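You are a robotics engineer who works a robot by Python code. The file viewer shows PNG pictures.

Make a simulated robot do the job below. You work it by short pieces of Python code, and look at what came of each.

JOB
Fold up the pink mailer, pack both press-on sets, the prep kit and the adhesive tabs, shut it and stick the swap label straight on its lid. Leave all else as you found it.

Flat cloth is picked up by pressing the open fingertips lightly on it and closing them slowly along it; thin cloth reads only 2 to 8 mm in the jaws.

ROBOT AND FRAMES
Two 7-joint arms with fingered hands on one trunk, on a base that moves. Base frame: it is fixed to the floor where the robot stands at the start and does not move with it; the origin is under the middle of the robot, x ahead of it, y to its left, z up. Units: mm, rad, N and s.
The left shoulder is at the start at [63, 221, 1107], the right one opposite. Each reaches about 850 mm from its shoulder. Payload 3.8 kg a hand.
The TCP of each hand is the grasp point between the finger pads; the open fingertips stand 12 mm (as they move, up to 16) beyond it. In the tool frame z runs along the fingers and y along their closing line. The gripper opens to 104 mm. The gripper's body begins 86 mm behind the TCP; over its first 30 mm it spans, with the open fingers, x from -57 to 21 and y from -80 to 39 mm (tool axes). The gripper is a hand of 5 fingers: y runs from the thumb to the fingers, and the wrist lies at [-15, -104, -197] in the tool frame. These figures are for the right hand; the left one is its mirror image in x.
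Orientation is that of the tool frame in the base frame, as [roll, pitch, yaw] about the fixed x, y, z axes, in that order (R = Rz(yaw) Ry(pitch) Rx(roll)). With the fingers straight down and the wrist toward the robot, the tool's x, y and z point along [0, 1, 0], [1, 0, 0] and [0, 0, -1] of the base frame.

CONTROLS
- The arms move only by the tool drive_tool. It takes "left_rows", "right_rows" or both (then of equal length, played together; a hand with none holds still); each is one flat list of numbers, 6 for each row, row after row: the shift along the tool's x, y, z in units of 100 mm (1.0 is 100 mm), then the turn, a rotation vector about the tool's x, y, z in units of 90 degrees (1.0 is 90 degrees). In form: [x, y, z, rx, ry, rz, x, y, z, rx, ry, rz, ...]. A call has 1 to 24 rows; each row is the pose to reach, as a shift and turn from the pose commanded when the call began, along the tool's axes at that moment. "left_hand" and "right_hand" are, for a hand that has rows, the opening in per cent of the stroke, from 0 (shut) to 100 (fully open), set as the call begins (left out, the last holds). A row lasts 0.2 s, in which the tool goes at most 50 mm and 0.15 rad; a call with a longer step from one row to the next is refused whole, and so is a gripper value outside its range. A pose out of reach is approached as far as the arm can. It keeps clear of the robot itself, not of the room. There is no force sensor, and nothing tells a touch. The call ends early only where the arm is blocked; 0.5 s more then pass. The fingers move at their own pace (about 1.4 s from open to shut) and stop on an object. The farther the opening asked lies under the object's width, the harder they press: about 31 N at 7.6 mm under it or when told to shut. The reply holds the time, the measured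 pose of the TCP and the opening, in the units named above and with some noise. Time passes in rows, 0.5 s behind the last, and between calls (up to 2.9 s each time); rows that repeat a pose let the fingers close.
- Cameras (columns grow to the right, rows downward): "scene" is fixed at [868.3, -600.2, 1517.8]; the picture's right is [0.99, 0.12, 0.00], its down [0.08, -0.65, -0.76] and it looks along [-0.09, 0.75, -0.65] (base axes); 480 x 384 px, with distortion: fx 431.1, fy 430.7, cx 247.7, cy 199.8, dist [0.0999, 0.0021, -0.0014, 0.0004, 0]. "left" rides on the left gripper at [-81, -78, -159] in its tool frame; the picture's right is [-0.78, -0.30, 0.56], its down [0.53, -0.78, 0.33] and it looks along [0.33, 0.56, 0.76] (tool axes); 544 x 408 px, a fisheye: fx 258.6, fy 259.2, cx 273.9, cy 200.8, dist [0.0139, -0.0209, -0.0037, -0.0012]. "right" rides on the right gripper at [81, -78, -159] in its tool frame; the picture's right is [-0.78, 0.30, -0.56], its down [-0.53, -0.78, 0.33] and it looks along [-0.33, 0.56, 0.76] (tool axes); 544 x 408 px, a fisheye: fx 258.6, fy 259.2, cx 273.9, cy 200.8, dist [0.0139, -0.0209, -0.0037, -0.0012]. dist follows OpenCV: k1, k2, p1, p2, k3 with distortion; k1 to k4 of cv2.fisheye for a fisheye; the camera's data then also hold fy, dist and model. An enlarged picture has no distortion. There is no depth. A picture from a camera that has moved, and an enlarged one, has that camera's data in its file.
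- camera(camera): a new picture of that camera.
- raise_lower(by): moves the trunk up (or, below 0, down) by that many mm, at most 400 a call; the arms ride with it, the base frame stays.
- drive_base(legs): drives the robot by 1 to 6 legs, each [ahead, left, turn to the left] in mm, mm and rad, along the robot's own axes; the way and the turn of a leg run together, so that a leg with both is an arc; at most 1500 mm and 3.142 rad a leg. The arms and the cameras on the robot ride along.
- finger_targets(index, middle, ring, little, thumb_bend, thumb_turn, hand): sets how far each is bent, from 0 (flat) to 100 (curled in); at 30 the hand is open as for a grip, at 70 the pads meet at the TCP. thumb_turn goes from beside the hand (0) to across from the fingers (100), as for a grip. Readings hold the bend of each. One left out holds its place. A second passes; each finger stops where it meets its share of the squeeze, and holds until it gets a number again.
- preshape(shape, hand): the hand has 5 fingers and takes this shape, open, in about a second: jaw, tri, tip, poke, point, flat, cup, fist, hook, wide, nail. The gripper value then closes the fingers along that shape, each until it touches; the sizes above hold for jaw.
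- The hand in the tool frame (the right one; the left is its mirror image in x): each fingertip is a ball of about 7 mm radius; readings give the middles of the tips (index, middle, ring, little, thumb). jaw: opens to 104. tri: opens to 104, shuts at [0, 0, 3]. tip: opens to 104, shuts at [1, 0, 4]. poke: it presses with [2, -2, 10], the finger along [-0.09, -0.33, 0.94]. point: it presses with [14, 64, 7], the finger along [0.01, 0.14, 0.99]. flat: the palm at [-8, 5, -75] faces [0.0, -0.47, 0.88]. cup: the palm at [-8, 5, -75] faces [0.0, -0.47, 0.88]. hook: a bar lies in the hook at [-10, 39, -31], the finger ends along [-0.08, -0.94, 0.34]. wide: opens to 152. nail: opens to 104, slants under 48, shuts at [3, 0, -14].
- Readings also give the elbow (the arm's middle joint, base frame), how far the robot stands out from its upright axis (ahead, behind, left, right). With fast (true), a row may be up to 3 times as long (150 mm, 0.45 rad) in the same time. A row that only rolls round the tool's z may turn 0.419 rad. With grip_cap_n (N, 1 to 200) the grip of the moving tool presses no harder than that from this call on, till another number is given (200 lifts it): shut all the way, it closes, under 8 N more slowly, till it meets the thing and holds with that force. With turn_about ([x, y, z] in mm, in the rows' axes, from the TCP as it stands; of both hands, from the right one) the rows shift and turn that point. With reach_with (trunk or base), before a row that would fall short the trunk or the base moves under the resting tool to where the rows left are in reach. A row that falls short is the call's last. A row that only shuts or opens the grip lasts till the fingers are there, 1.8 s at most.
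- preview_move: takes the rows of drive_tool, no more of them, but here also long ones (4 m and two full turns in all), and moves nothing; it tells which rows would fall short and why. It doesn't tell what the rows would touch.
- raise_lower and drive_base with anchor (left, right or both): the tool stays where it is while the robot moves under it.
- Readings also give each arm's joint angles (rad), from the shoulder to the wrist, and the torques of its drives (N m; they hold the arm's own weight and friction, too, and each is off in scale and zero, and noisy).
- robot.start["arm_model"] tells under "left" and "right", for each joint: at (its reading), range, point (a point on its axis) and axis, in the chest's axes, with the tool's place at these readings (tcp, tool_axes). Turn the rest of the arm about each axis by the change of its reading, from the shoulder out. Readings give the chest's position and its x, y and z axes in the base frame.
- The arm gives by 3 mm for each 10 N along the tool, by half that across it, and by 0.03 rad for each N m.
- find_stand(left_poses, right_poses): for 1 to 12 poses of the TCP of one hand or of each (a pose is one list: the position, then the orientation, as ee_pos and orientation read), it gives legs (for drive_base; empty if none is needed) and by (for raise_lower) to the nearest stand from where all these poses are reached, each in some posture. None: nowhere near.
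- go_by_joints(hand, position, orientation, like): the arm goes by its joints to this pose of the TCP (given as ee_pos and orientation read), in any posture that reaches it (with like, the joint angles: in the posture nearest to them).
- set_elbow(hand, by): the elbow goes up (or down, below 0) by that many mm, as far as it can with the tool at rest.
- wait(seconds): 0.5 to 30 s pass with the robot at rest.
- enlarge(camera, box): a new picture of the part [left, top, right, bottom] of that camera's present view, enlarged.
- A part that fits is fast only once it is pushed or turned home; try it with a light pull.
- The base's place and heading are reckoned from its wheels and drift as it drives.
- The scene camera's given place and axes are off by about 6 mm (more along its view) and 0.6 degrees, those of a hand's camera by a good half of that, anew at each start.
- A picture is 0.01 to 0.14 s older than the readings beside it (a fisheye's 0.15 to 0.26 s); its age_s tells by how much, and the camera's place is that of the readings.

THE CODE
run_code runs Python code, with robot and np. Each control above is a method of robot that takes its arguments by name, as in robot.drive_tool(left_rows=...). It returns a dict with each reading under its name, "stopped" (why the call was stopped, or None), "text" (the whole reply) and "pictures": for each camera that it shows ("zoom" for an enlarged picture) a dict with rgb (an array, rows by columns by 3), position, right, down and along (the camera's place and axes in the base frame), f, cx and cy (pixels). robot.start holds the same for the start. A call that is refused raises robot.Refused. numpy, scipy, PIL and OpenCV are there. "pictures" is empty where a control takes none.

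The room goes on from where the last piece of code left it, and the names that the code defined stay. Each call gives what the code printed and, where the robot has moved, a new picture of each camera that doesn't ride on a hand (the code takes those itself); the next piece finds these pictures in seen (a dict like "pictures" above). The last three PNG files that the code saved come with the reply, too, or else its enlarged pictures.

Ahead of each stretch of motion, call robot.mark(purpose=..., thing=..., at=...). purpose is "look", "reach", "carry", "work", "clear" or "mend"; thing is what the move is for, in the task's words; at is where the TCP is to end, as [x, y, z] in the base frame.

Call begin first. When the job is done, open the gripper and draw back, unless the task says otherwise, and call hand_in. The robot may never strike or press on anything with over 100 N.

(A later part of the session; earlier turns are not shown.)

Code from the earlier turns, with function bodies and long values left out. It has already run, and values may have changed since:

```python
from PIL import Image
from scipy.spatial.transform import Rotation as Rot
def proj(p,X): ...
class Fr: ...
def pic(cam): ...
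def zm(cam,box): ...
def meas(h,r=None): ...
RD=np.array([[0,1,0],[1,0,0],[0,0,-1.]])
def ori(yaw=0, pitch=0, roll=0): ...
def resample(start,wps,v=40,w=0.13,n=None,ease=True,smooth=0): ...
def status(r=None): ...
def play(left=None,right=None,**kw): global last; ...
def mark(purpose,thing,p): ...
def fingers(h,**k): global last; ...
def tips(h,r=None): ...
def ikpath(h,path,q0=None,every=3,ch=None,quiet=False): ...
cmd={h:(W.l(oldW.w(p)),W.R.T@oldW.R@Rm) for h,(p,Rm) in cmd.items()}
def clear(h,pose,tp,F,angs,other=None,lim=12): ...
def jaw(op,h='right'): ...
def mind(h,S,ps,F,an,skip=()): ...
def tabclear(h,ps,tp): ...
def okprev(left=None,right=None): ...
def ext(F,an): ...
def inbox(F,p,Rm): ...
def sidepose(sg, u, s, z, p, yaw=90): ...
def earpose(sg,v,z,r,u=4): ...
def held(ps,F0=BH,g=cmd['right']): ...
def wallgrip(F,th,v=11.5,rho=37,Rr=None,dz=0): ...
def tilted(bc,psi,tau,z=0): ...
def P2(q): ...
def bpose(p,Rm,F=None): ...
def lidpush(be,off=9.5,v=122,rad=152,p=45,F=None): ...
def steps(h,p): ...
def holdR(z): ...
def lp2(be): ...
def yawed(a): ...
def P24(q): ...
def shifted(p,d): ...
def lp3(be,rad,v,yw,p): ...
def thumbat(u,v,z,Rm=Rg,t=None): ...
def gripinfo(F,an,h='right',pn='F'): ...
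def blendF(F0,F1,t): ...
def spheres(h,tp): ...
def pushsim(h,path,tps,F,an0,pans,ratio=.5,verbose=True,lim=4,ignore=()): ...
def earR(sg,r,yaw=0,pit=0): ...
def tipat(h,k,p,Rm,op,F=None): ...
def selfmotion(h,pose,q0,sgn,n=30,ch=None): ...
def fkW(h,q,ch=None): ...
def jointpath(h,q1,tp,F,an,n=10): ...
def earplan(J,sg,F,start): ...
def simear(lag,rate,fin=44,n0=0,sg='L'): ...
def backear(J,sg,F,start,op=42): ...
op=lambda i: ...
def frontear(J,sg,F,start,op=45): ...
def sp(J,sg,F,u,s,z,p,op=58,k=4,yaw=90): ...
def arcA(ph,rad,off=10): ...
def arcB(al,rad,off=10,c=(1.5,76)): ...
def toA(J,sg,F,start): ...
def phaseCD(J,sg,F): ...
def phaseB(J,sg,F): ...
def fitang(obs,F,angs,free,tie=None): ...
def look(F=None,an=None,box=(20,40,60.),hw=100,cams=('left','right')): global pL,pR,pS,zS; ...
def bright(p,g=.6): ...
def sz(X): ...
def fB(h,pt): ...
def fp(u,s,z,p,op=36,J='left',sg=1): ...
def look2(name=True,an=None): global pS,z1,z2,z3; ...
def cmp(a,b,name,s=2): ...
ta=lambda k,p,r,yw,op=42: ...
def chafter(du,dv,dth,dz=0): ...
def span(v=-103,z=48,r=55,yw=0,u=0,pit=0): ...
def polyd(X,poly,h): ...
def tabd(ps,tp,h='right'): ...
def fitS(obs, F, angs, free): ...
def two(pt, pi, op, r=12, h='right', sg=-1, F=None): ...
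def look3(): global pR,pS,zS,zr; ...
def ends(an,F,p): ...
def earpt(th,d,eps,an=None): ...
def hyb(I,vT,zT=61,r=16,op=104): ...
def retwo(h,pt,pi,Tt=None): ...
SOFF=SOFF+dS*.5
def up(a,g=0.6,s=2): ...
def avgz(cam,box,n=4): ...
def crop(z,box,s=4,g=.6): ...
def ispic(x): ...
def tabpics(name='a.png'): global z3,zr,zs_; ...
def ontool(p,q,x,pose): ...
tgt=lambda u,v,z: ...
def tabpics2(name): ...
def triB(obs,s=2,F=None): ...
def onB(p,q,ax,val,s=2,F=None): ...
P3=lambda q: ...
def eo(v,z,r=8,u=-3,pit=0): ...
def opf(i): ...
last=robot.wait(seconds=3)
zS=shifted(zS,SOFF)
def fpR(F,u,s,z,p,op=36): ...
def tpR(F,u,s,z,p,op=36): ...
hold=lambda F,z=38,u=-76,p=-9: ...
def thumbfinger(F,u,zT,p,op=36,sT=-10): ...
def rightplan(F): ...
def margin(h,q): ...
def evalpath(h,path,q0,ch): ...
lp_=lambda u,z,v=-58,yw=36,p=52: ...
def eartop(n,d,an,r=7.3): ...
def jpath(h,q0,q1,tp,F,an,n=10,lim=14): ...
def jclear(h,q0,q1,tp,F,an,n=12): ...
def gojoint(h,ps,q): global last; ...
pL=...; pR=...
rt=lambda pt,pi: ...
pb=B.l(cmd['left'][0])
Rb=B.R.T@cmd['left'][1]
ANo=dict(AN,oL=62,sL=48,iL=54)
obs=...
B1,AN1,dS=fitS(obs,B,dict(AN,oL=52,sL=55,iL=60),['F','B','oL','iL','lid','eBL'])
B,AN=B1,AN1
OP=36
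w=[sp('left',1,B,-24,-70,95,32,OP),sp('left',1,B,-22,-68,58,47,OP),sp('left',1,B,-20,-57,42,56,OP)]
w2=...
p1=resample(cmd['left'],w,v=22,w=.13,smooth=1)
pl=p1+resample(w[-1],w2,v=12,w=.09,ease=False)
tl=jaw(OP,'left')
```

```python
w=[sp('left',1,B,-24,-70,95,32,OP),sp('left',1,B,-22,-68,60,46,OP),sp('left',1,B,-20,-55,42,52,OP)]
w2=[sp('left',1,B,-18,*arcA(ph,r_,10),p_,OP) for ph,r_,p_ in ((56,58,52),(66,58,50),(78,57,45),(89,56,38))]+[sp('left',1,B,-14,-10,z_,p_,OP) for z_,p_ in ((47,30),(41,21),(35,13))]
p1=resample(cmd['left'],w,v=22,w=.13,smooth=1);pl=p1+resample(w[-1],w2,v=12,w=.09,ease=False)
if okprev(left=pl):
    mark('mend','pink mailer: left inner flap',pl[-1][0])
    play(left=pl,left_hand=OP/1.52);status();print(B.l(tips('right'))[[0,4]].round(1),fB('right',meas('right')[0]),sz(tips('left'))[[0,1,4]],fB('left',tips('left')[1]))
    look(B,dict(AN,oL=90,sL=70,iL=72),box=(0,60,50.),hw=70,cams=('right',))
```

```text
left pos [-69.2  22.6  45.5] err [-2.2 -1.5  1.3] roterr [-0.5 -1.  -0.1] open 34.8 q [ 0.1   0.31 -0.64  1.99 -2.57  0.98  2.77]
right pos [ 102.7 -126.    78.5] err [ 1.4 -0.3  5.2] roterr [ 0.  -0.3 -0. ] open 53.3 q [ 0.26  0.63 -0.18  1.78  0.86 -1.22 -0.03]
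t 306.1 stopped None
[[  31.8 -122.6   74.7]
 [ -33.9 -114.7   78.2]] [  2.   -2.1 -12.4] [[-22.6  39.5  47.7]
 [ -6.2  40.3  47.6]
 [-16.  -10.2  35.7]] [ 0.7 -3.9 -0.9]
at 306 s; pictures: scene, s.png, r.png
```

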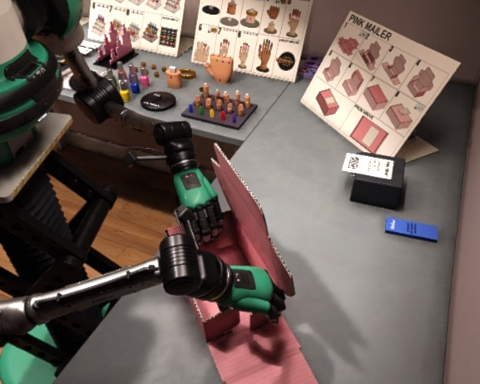

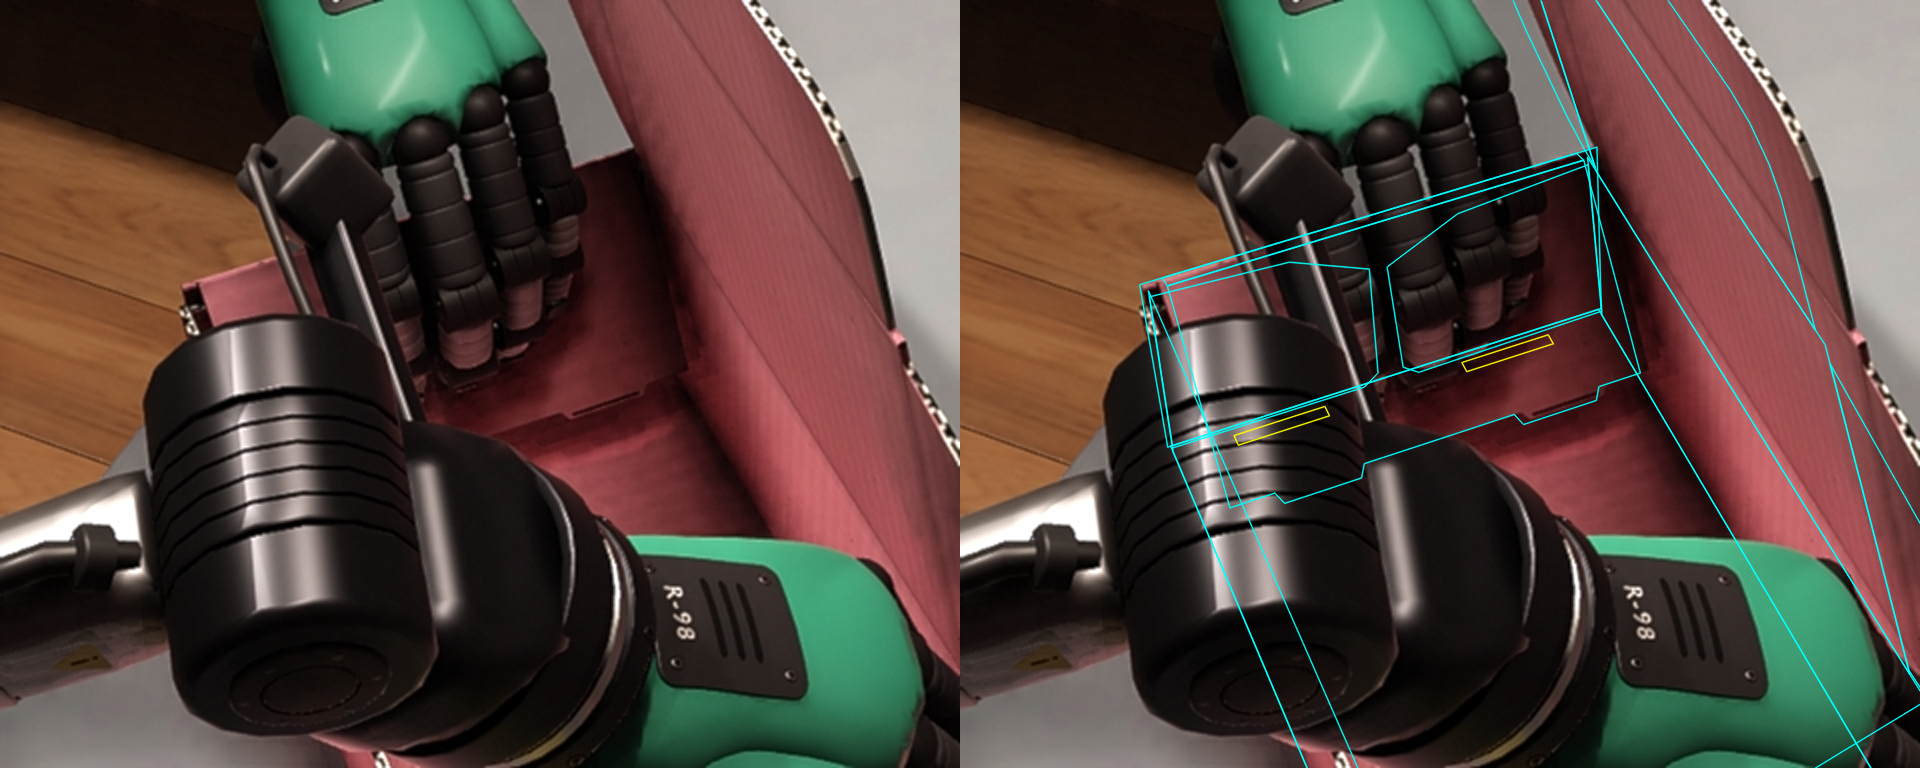

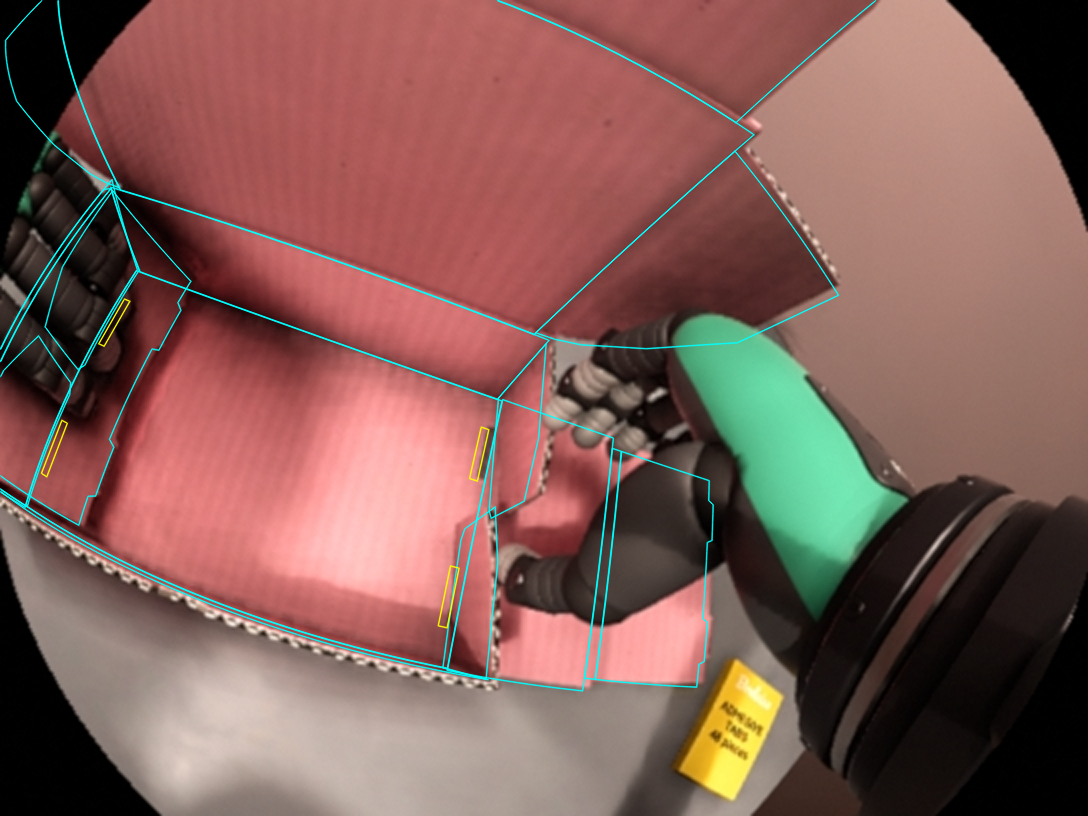

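```python
zr=zm('right',[215,165,335,345]);Image.fromarray(crop(zr,[0,0,544,544],2)).save('b.png')
pL=pic('left');qq=proj(pL,B.w(np.array([[-74,114,73.]])))[0];zl=zm('left',[qq[0]-50,qq[1]-50,qq[0]+50,qq[1]+50]);Image.fromarray(crop(zl,[0,0,544,544],2)).save('a.png')
qq=proj(pL,B.w(np.array([[-5,-114,70.]])))[0];zl2=zm('left',[qq[0]-40,max(0,qq[1]-45),qq[0]+40,max(0,qq[1]-45)+80]);Image.fromarray(crop(zl2,[0,0,544,544],2)).save('c.png')
```

```text
at 306 s; pictures: b.png, a.png, c.png
```

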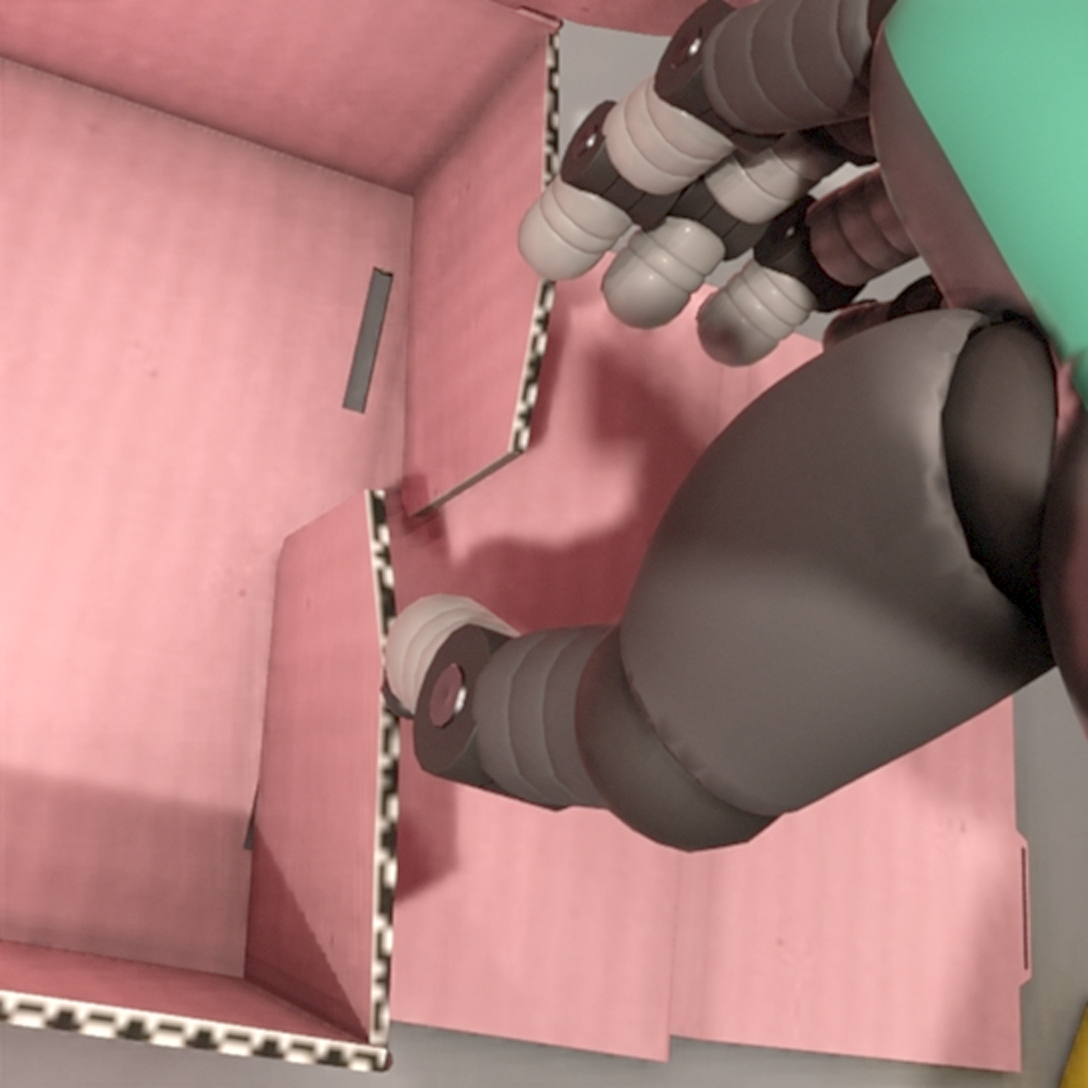

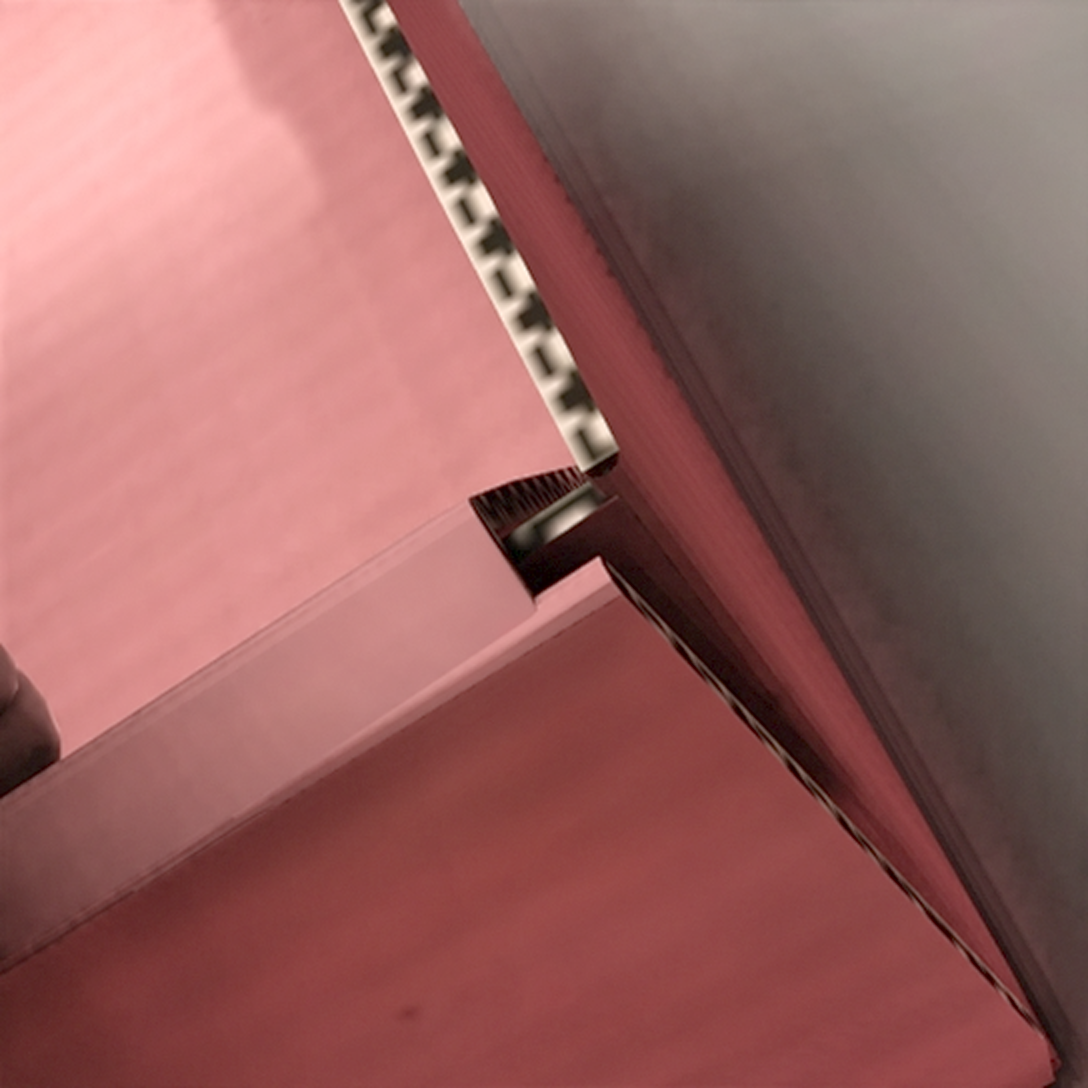

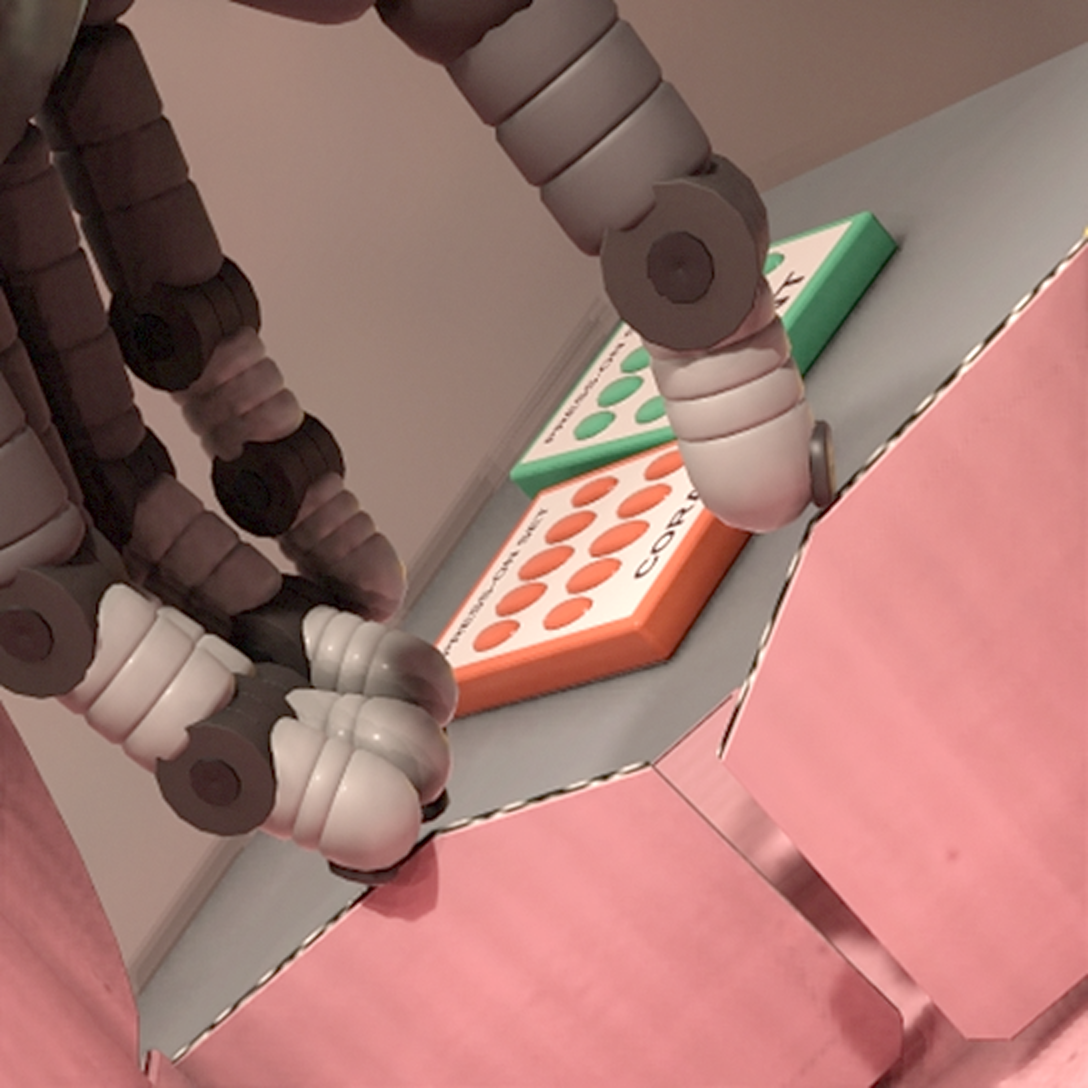

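```python
a=sp('left',1,B,-14,-9.8,32,9,20);b=sp('left',1,B,-14,-9.6,31,8,10)
pl=resample(cmd['left'],[a],n=2,ease=False)+[a]
def tabcam(side=1,name='b.png',n=2):
    pS_=shifted(pic('scene'),SOFF);c_=proj(pS_,B.w(np.array([[41,side*112,2.]])))[0];c3=proj(pS_,B.w(np.array([[70,side*114,72.]])))[0]
    z1=avgz('scene',[c_[0]-14,c_[1]-10,c_[0]+14,c_[1]+8],n);z2=avgz('scene',[c3[0]-20,c3[1]-16,c3[0]+20,c3[1]+16],n)
    Image.fromarray(np.hstack([crop(z1,[80,100,400,288],3),crop(z2,[146,98,334,286],3)])).save(name)
if okprev(left=pl+[b]):
    mark('mend','pink mailer: left inner flap',b[0])
    play(left=pl,left_hand=13,grip_cap_n=14)
    play(left=resample(cmd['left'],[b],n=2,ease=False)+[b]*3,left_hand=0,grip_cap_n=14);print(last['left_opening'],sz(tips('left'))[[0,1,4]],fB('left',tips('left')[1]))
    print(B.l(tips('right'))[[0,4]].round(1),fB('right',meas('right')[0]))
    tabcam();pL=pic('left');qq=proj(pL,B.w(np.array([[-74,114,73.]])))[0];zl=zm('left',[qq[0]-50,qq[1]-50,qq[0]+50,qq[1]+50]);Image.fromarray(crop(zl,[0,0,544,544],2)).save('a.png')
```

```text
14.1 [[-22.3  17.2  34.9]
 [ -5.3  17.3  35. ]
 [-17.1  -2.5  33.5]] [ 1.  -0.7  0.4]
[[  31.5 -122.7   75. ]
 [ -34.3 -114.7   78.5]] [  1.5  -2.2 -11.6]
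at 309 s; pictures: scene, b.png, a.png
```

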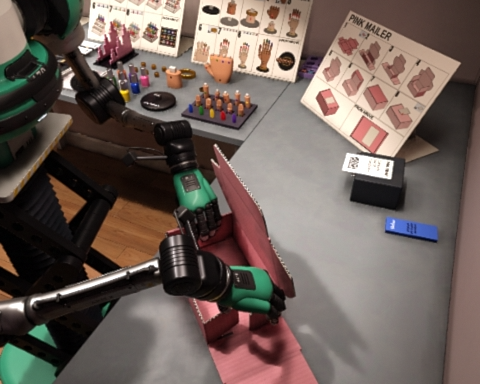

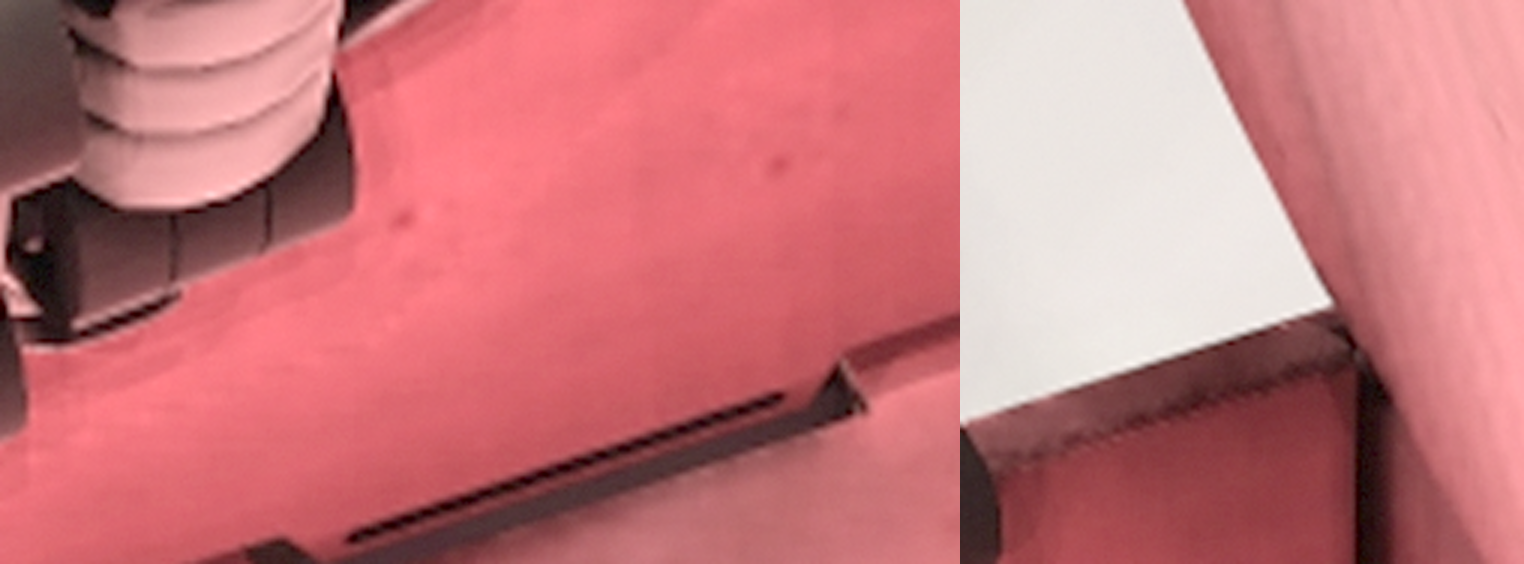

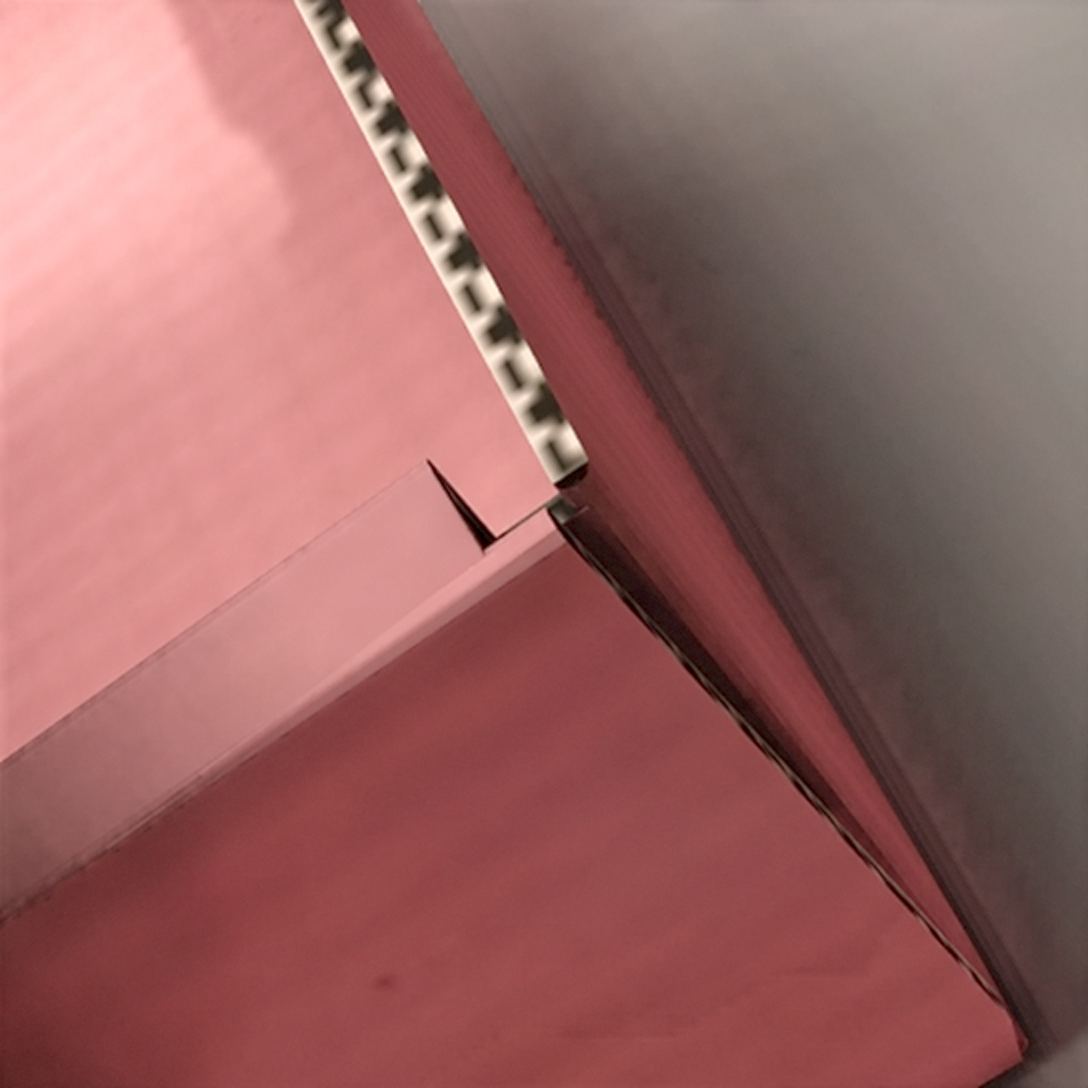

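```python
print(onB(zl,(428,461),2,76.5),onB(zl,(549,507),2,74.5),onB(zl,(1025,1045),2,-1))
c0=onB(zl,(1025,1045),2,-1);sh=c0[:2]-[-75.5,118.5];print(sh)
# left end moved by sh, right end about still
Bn=Fr(B.w(np.array([sh[0]/2,sh[1],0.]))[:2],B.a-sh[0]/237,0);print(Bn.l(B.w(c0)).round(1),Bn.l(tips('left'))[[0,1,4]].round(1))
B=Bn;AN.update(oL=90,sL=64,iL=116,F=88.5,B=92)
OPR=42
mv=resample(cmd['right'],[(cmd['right'][0]+[0,0,22],cmd['right'][1]),eo(-85,118,5,-22,6),bpose([-66,5,122],ori(0,17)),tgt(-63,85,106),tgt(-59,112.5,93)],v=38,w=.13,smooth=1)
print(len(mv),steps('right',mv),[clear('right',ps,jaw(OPR),B,AN,('left',meas('left'),last['left_fingertips']),8) for ps in mv])
print(okprev(right=mv))
```

```text
[-72.5 106.2  76.5] [-77.  112.7  74.5] [-76.1 112.4  -1. ]
[-0.6 -6.1]
[-75.5 118.7  -1. ] [[-21.8 107.4  34.9]
 [ -4.8 107.3  35. ]
 [-16.5 127.2  33.5]]
10 (np.float64(34.0), np.float64(0.117)) ['', '', '', '', '', '', '', 'OTHER index/index:28', 'OTHER index/index:17', 'sL/index:7 iL/index:8 OTHER index/middle:13']
True
at 309 s; pictures: scene
```

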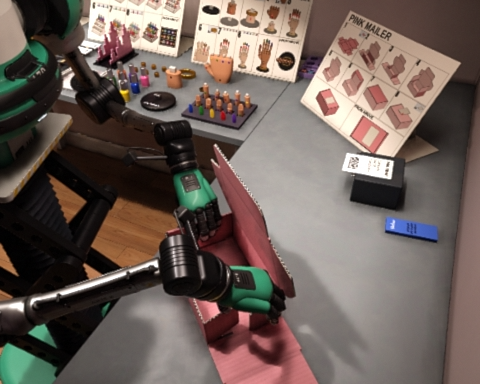

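```python
pp=[tgt(-58.5,113.2,85),tgt(-58.5,113,76),tgt(-58,112.7,70),tgt(-57.5,112.5,66)]
if okprev(right=mv+pp):
    mark('work','pink mailer: press the left wall strip down to seat the tabs',pp[-1][0])
    play(right=mv+pp,right_hand=OPR/1.04,grip_cap_n=200);print(B.l(tips('right'))[[0]].round(1),fB('right',tips('right')[0]),sz(tips('left'))[[0,1,4]])
    tabcam();zr=avgz('right',[225,175,305,255],2);Image.fromarray(crop(zr,[0,0,544,544],2)).save('a.png')
```

```text
[[-53.6 111.9  81.1]] [  3.9  -1.5 -16.9] [[-20.5   9.6  36.9]
 [ -3.2   9.7  36.3]
 [-15.6  -9.5  35.2]]
at 312 s; pictures: scene, b.png, a.png
```

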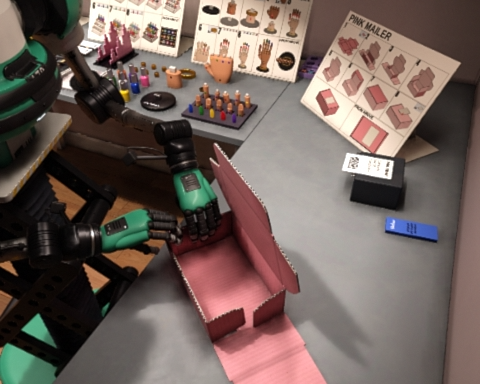

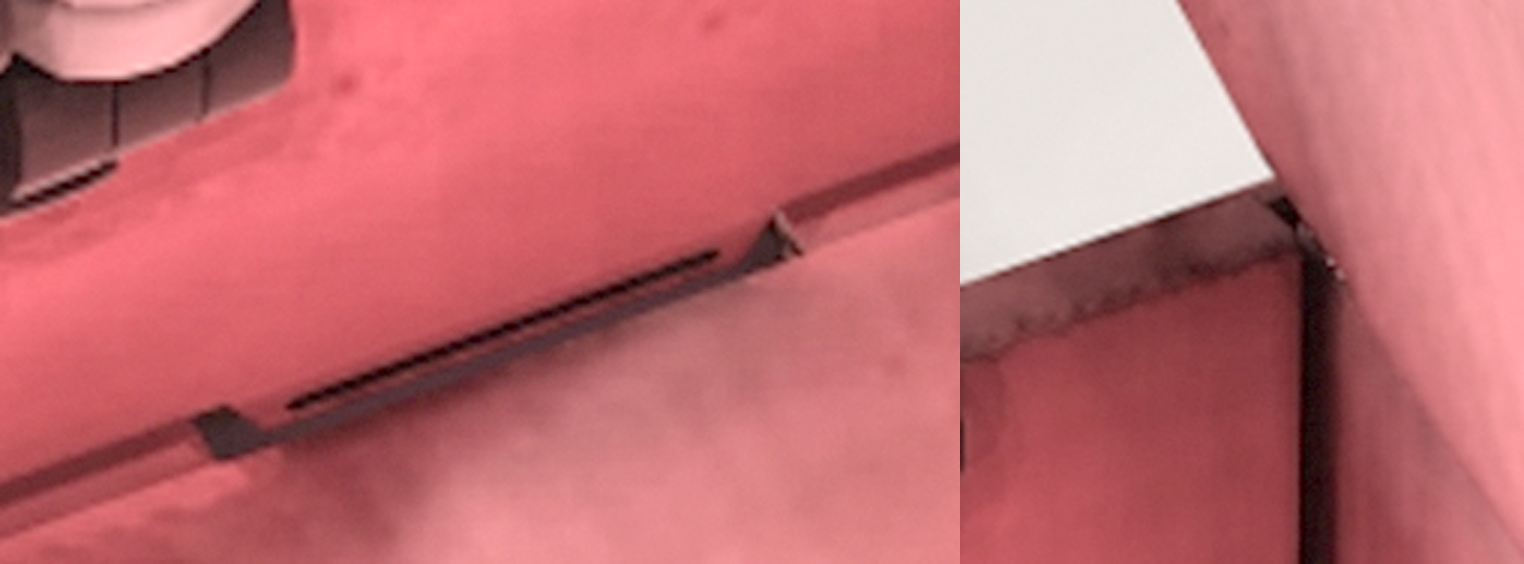

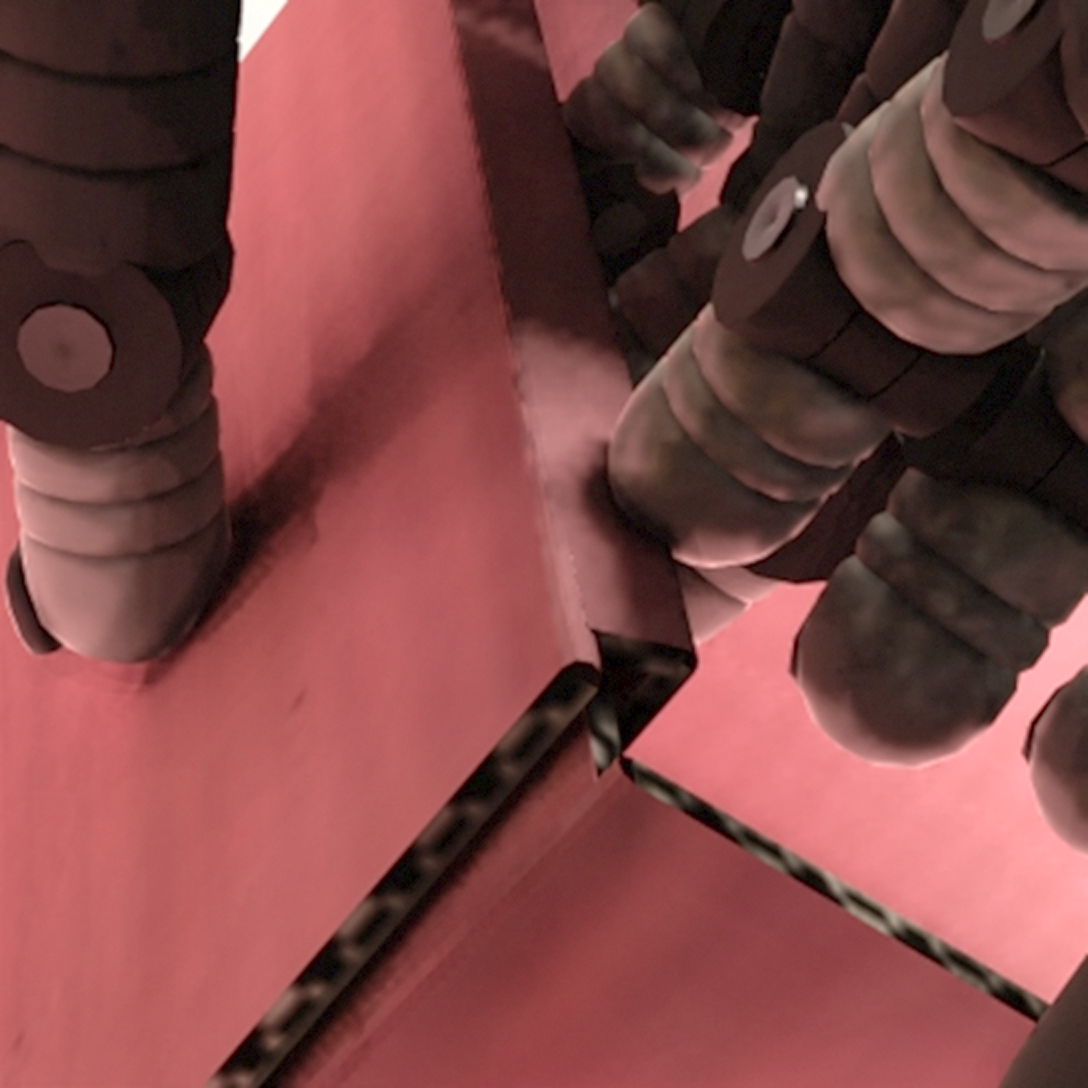

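```python
play(left=[cmd['left']]*2,right=[tgt(-57,112.5,63),tgt(-57,112.5,62)],left_hand=26/1.52,grip_cap_n=200)
print(B.l(tips('right'))[[0]].round(1),fB('right',tips('right')[0]),sz(tips('left'))[[0,1,4]],last['left_opening'])
tabcam();zr=avgz('right',[225,175,305,255],2);Image.fromarray(crop(zr,[0,0,544,544],2)).save('a.png')
```

```text
[[-49.9 112.2  80.3]] [ -3.1  -0.7 -21.1] [[-22.   14.9  36. ]
 [ -5.2  15.6  36.4]
 [-15.6 -24.9  31.3]] 28.3
at 314 s; pictures: scene, b.png, a.png
```

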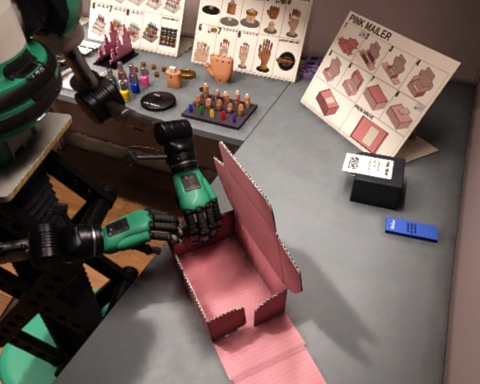

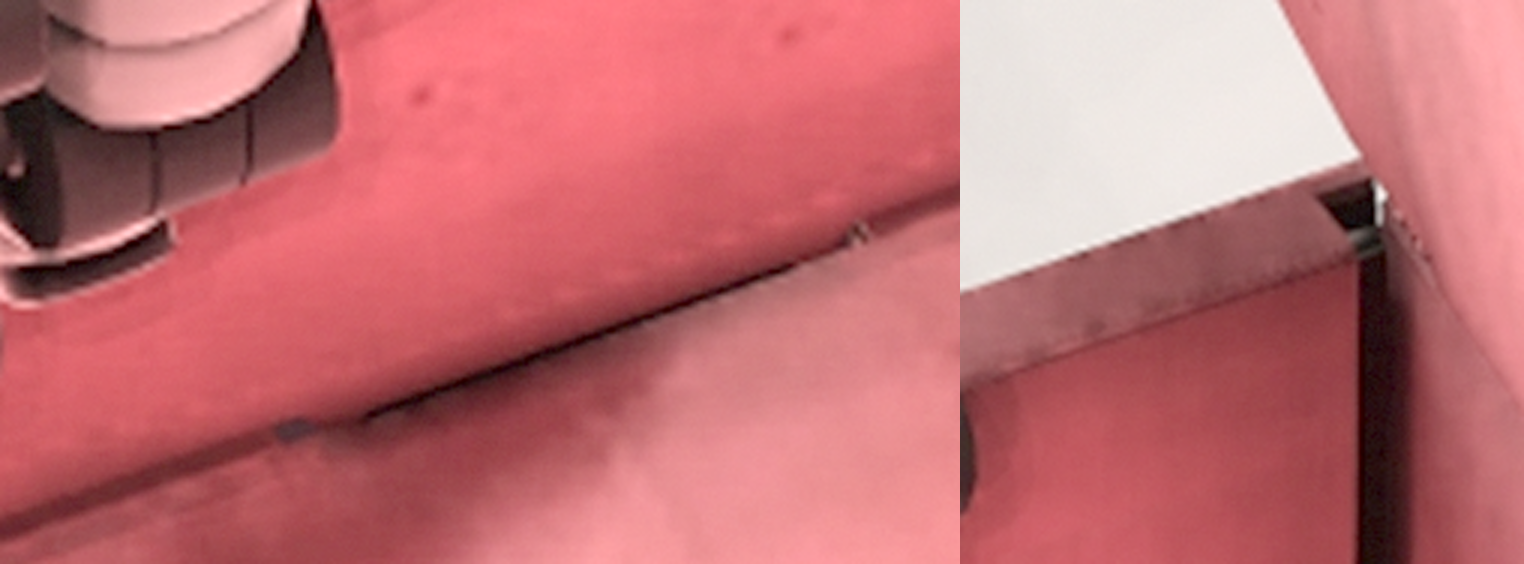

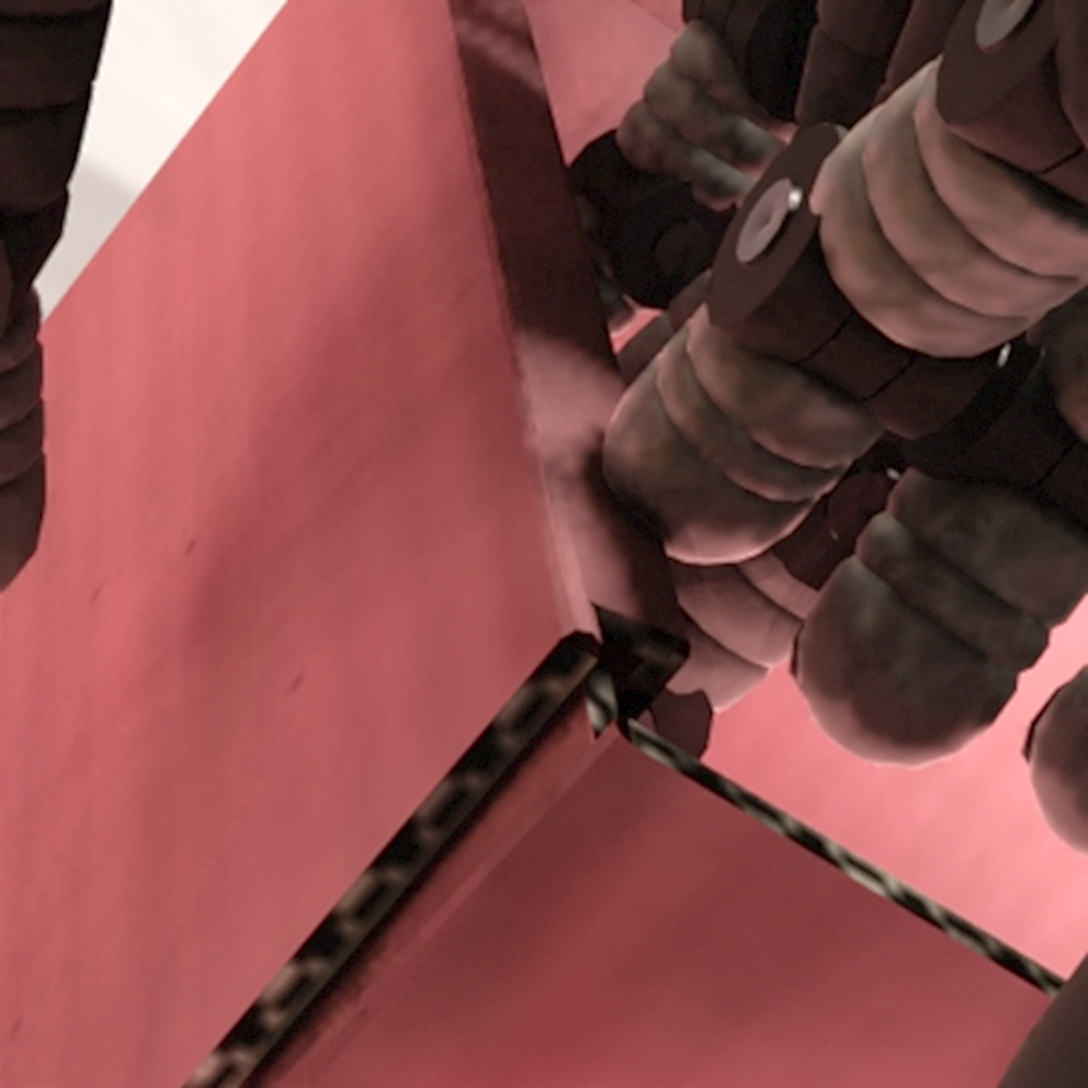

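```python
print(last['right_bend'],B.l(tips('right'))[4].round(1))
mark('work','pink mailer: stand the front wall upright',cmd['right'][0])
fingers('right',thumb_bend=68)
print(B.l(tips('right'))[[0,4]].round(1),fB('right',tips('right')[0]),sz(tips('left'))[[0,1,4]])
tabcam();zr=avgz('right',[225,175,305,255],2);Image.fromarray(crop(zr,[0,0,544,544],2)).save('a.png')
```

```text
[49.0, 54.0, 54.0, 54.0, 53.0, 100.0] [-99.9 106.6  43.3]
[50.0, 54.0, 54.0, 54.0, 68.0, 100.0] [[4.9, 31.7, 4.0], [-11.0, 27.7, 4.5], [-26.9, 29.6, 0.0], [-42.7, 31.5, -11.2], [1.4, -11.3, 2.8]] None
[[-52.3 111.4  78.5]
 [-87.  108.1  53.1]] [ -7.7  -1.6 -21.4] [[-22.   14.9  36.1]
 [ -5.2  15.7  36.5]
 [-15.7 -24.8  31.4]]
at 315 s; pictures: scene, b.png, a.png
```

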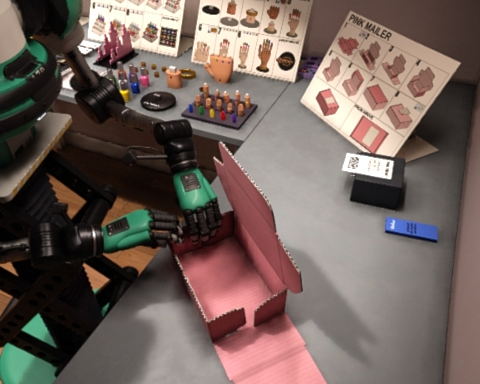

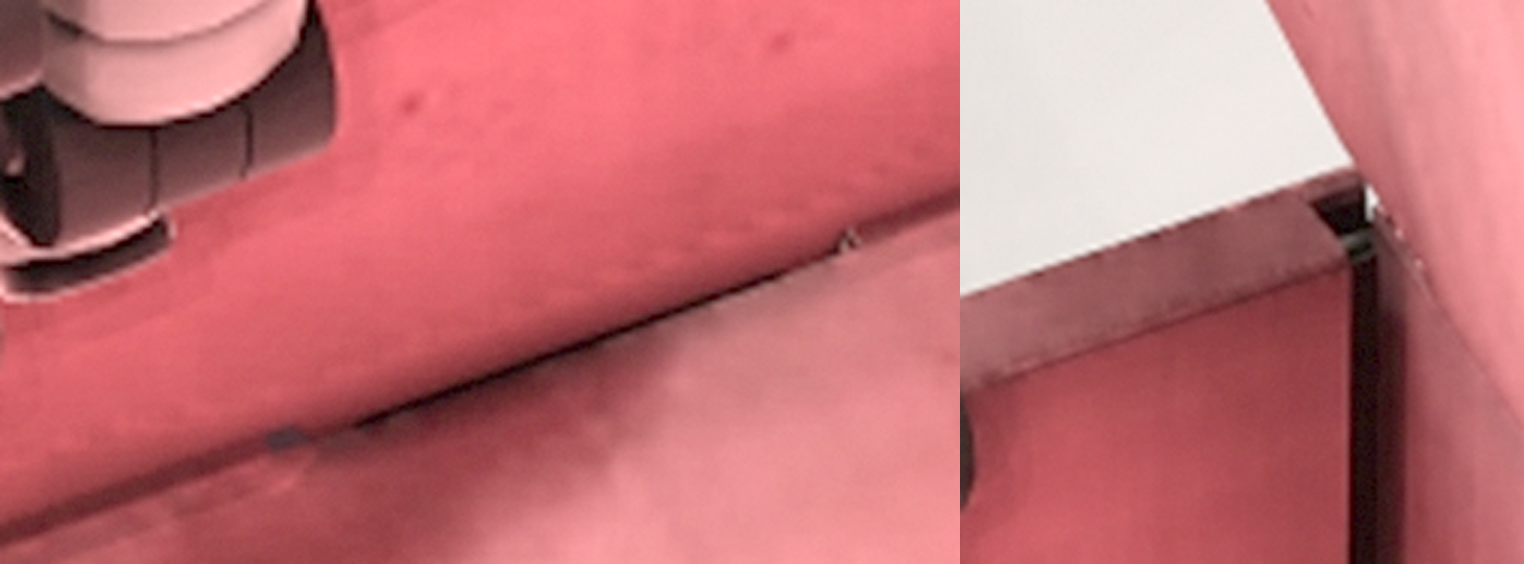

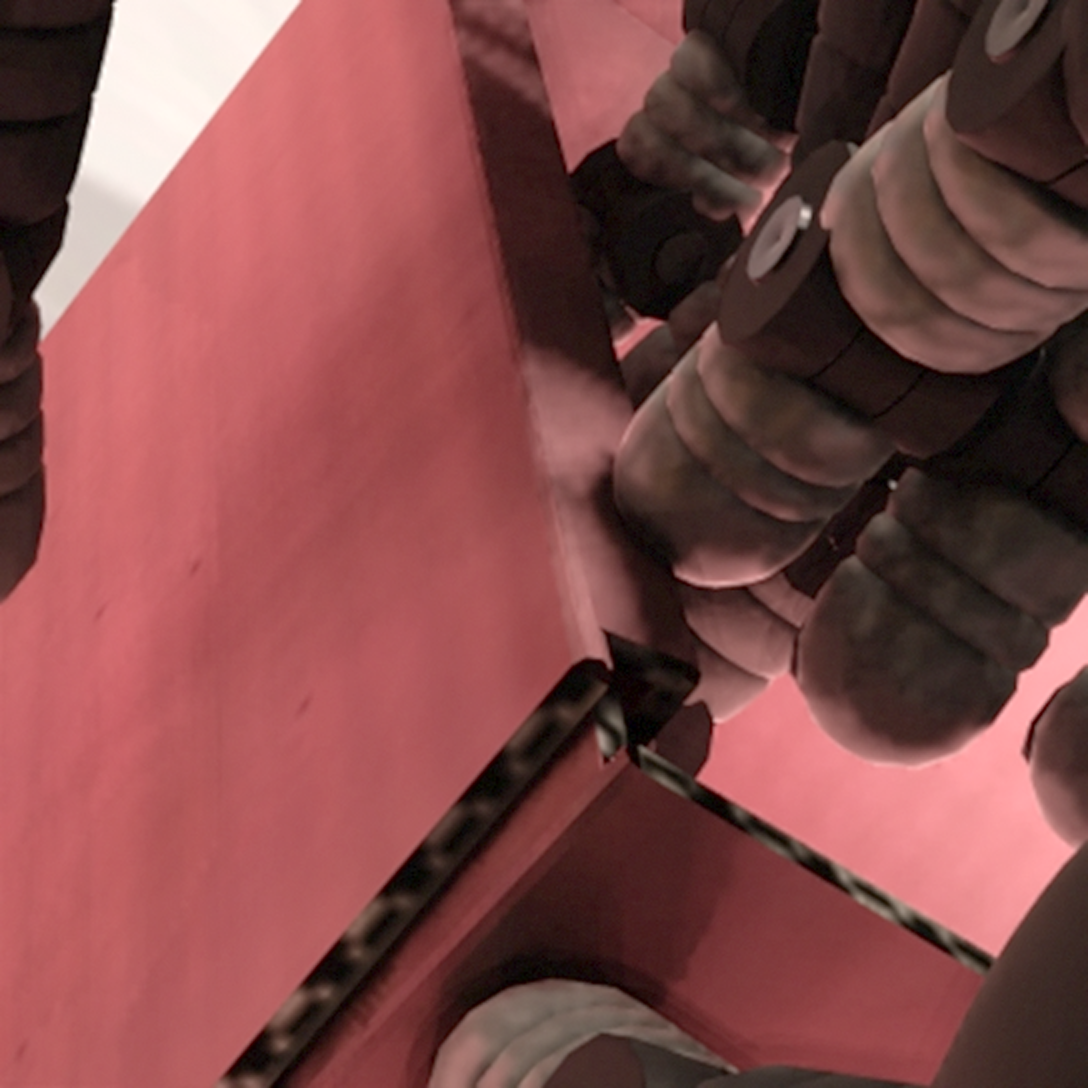

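```python
fingers('right',thumb_bend=75)
print(B.l(tips('right'))[[0,4]].round(1),fB('right',tips('right')[0]),sz(tips('left'))[[0,1,4]])
tabcam();zr=avgz('right',[225,175,305,255],2);Image.fromarray(crop(zr,[0,0,544,544],2)).save('a.png')
```

```text
[49.0, 54.0, 54.0, 54.0, 79.0, 100.0] [[6.8, 33.4, 3.7], [-11.0, 27.7, 4.5], [-26.9, 29.6, 0.0], [-42.7, 31.5, -11.2], [3.8, 5.7, -2.4]] None
[[-53.1 112.7  78.7]
 [-78.8 109.8  66.7]] [ -3.3  -1.  -17.9] [[-23.   16.4  36.2]
 [ -6.2  17.1  36.6]
 [-16.6 -23.4  31.5]]
at 315 s; pictures: scene, b.png, a.png
```

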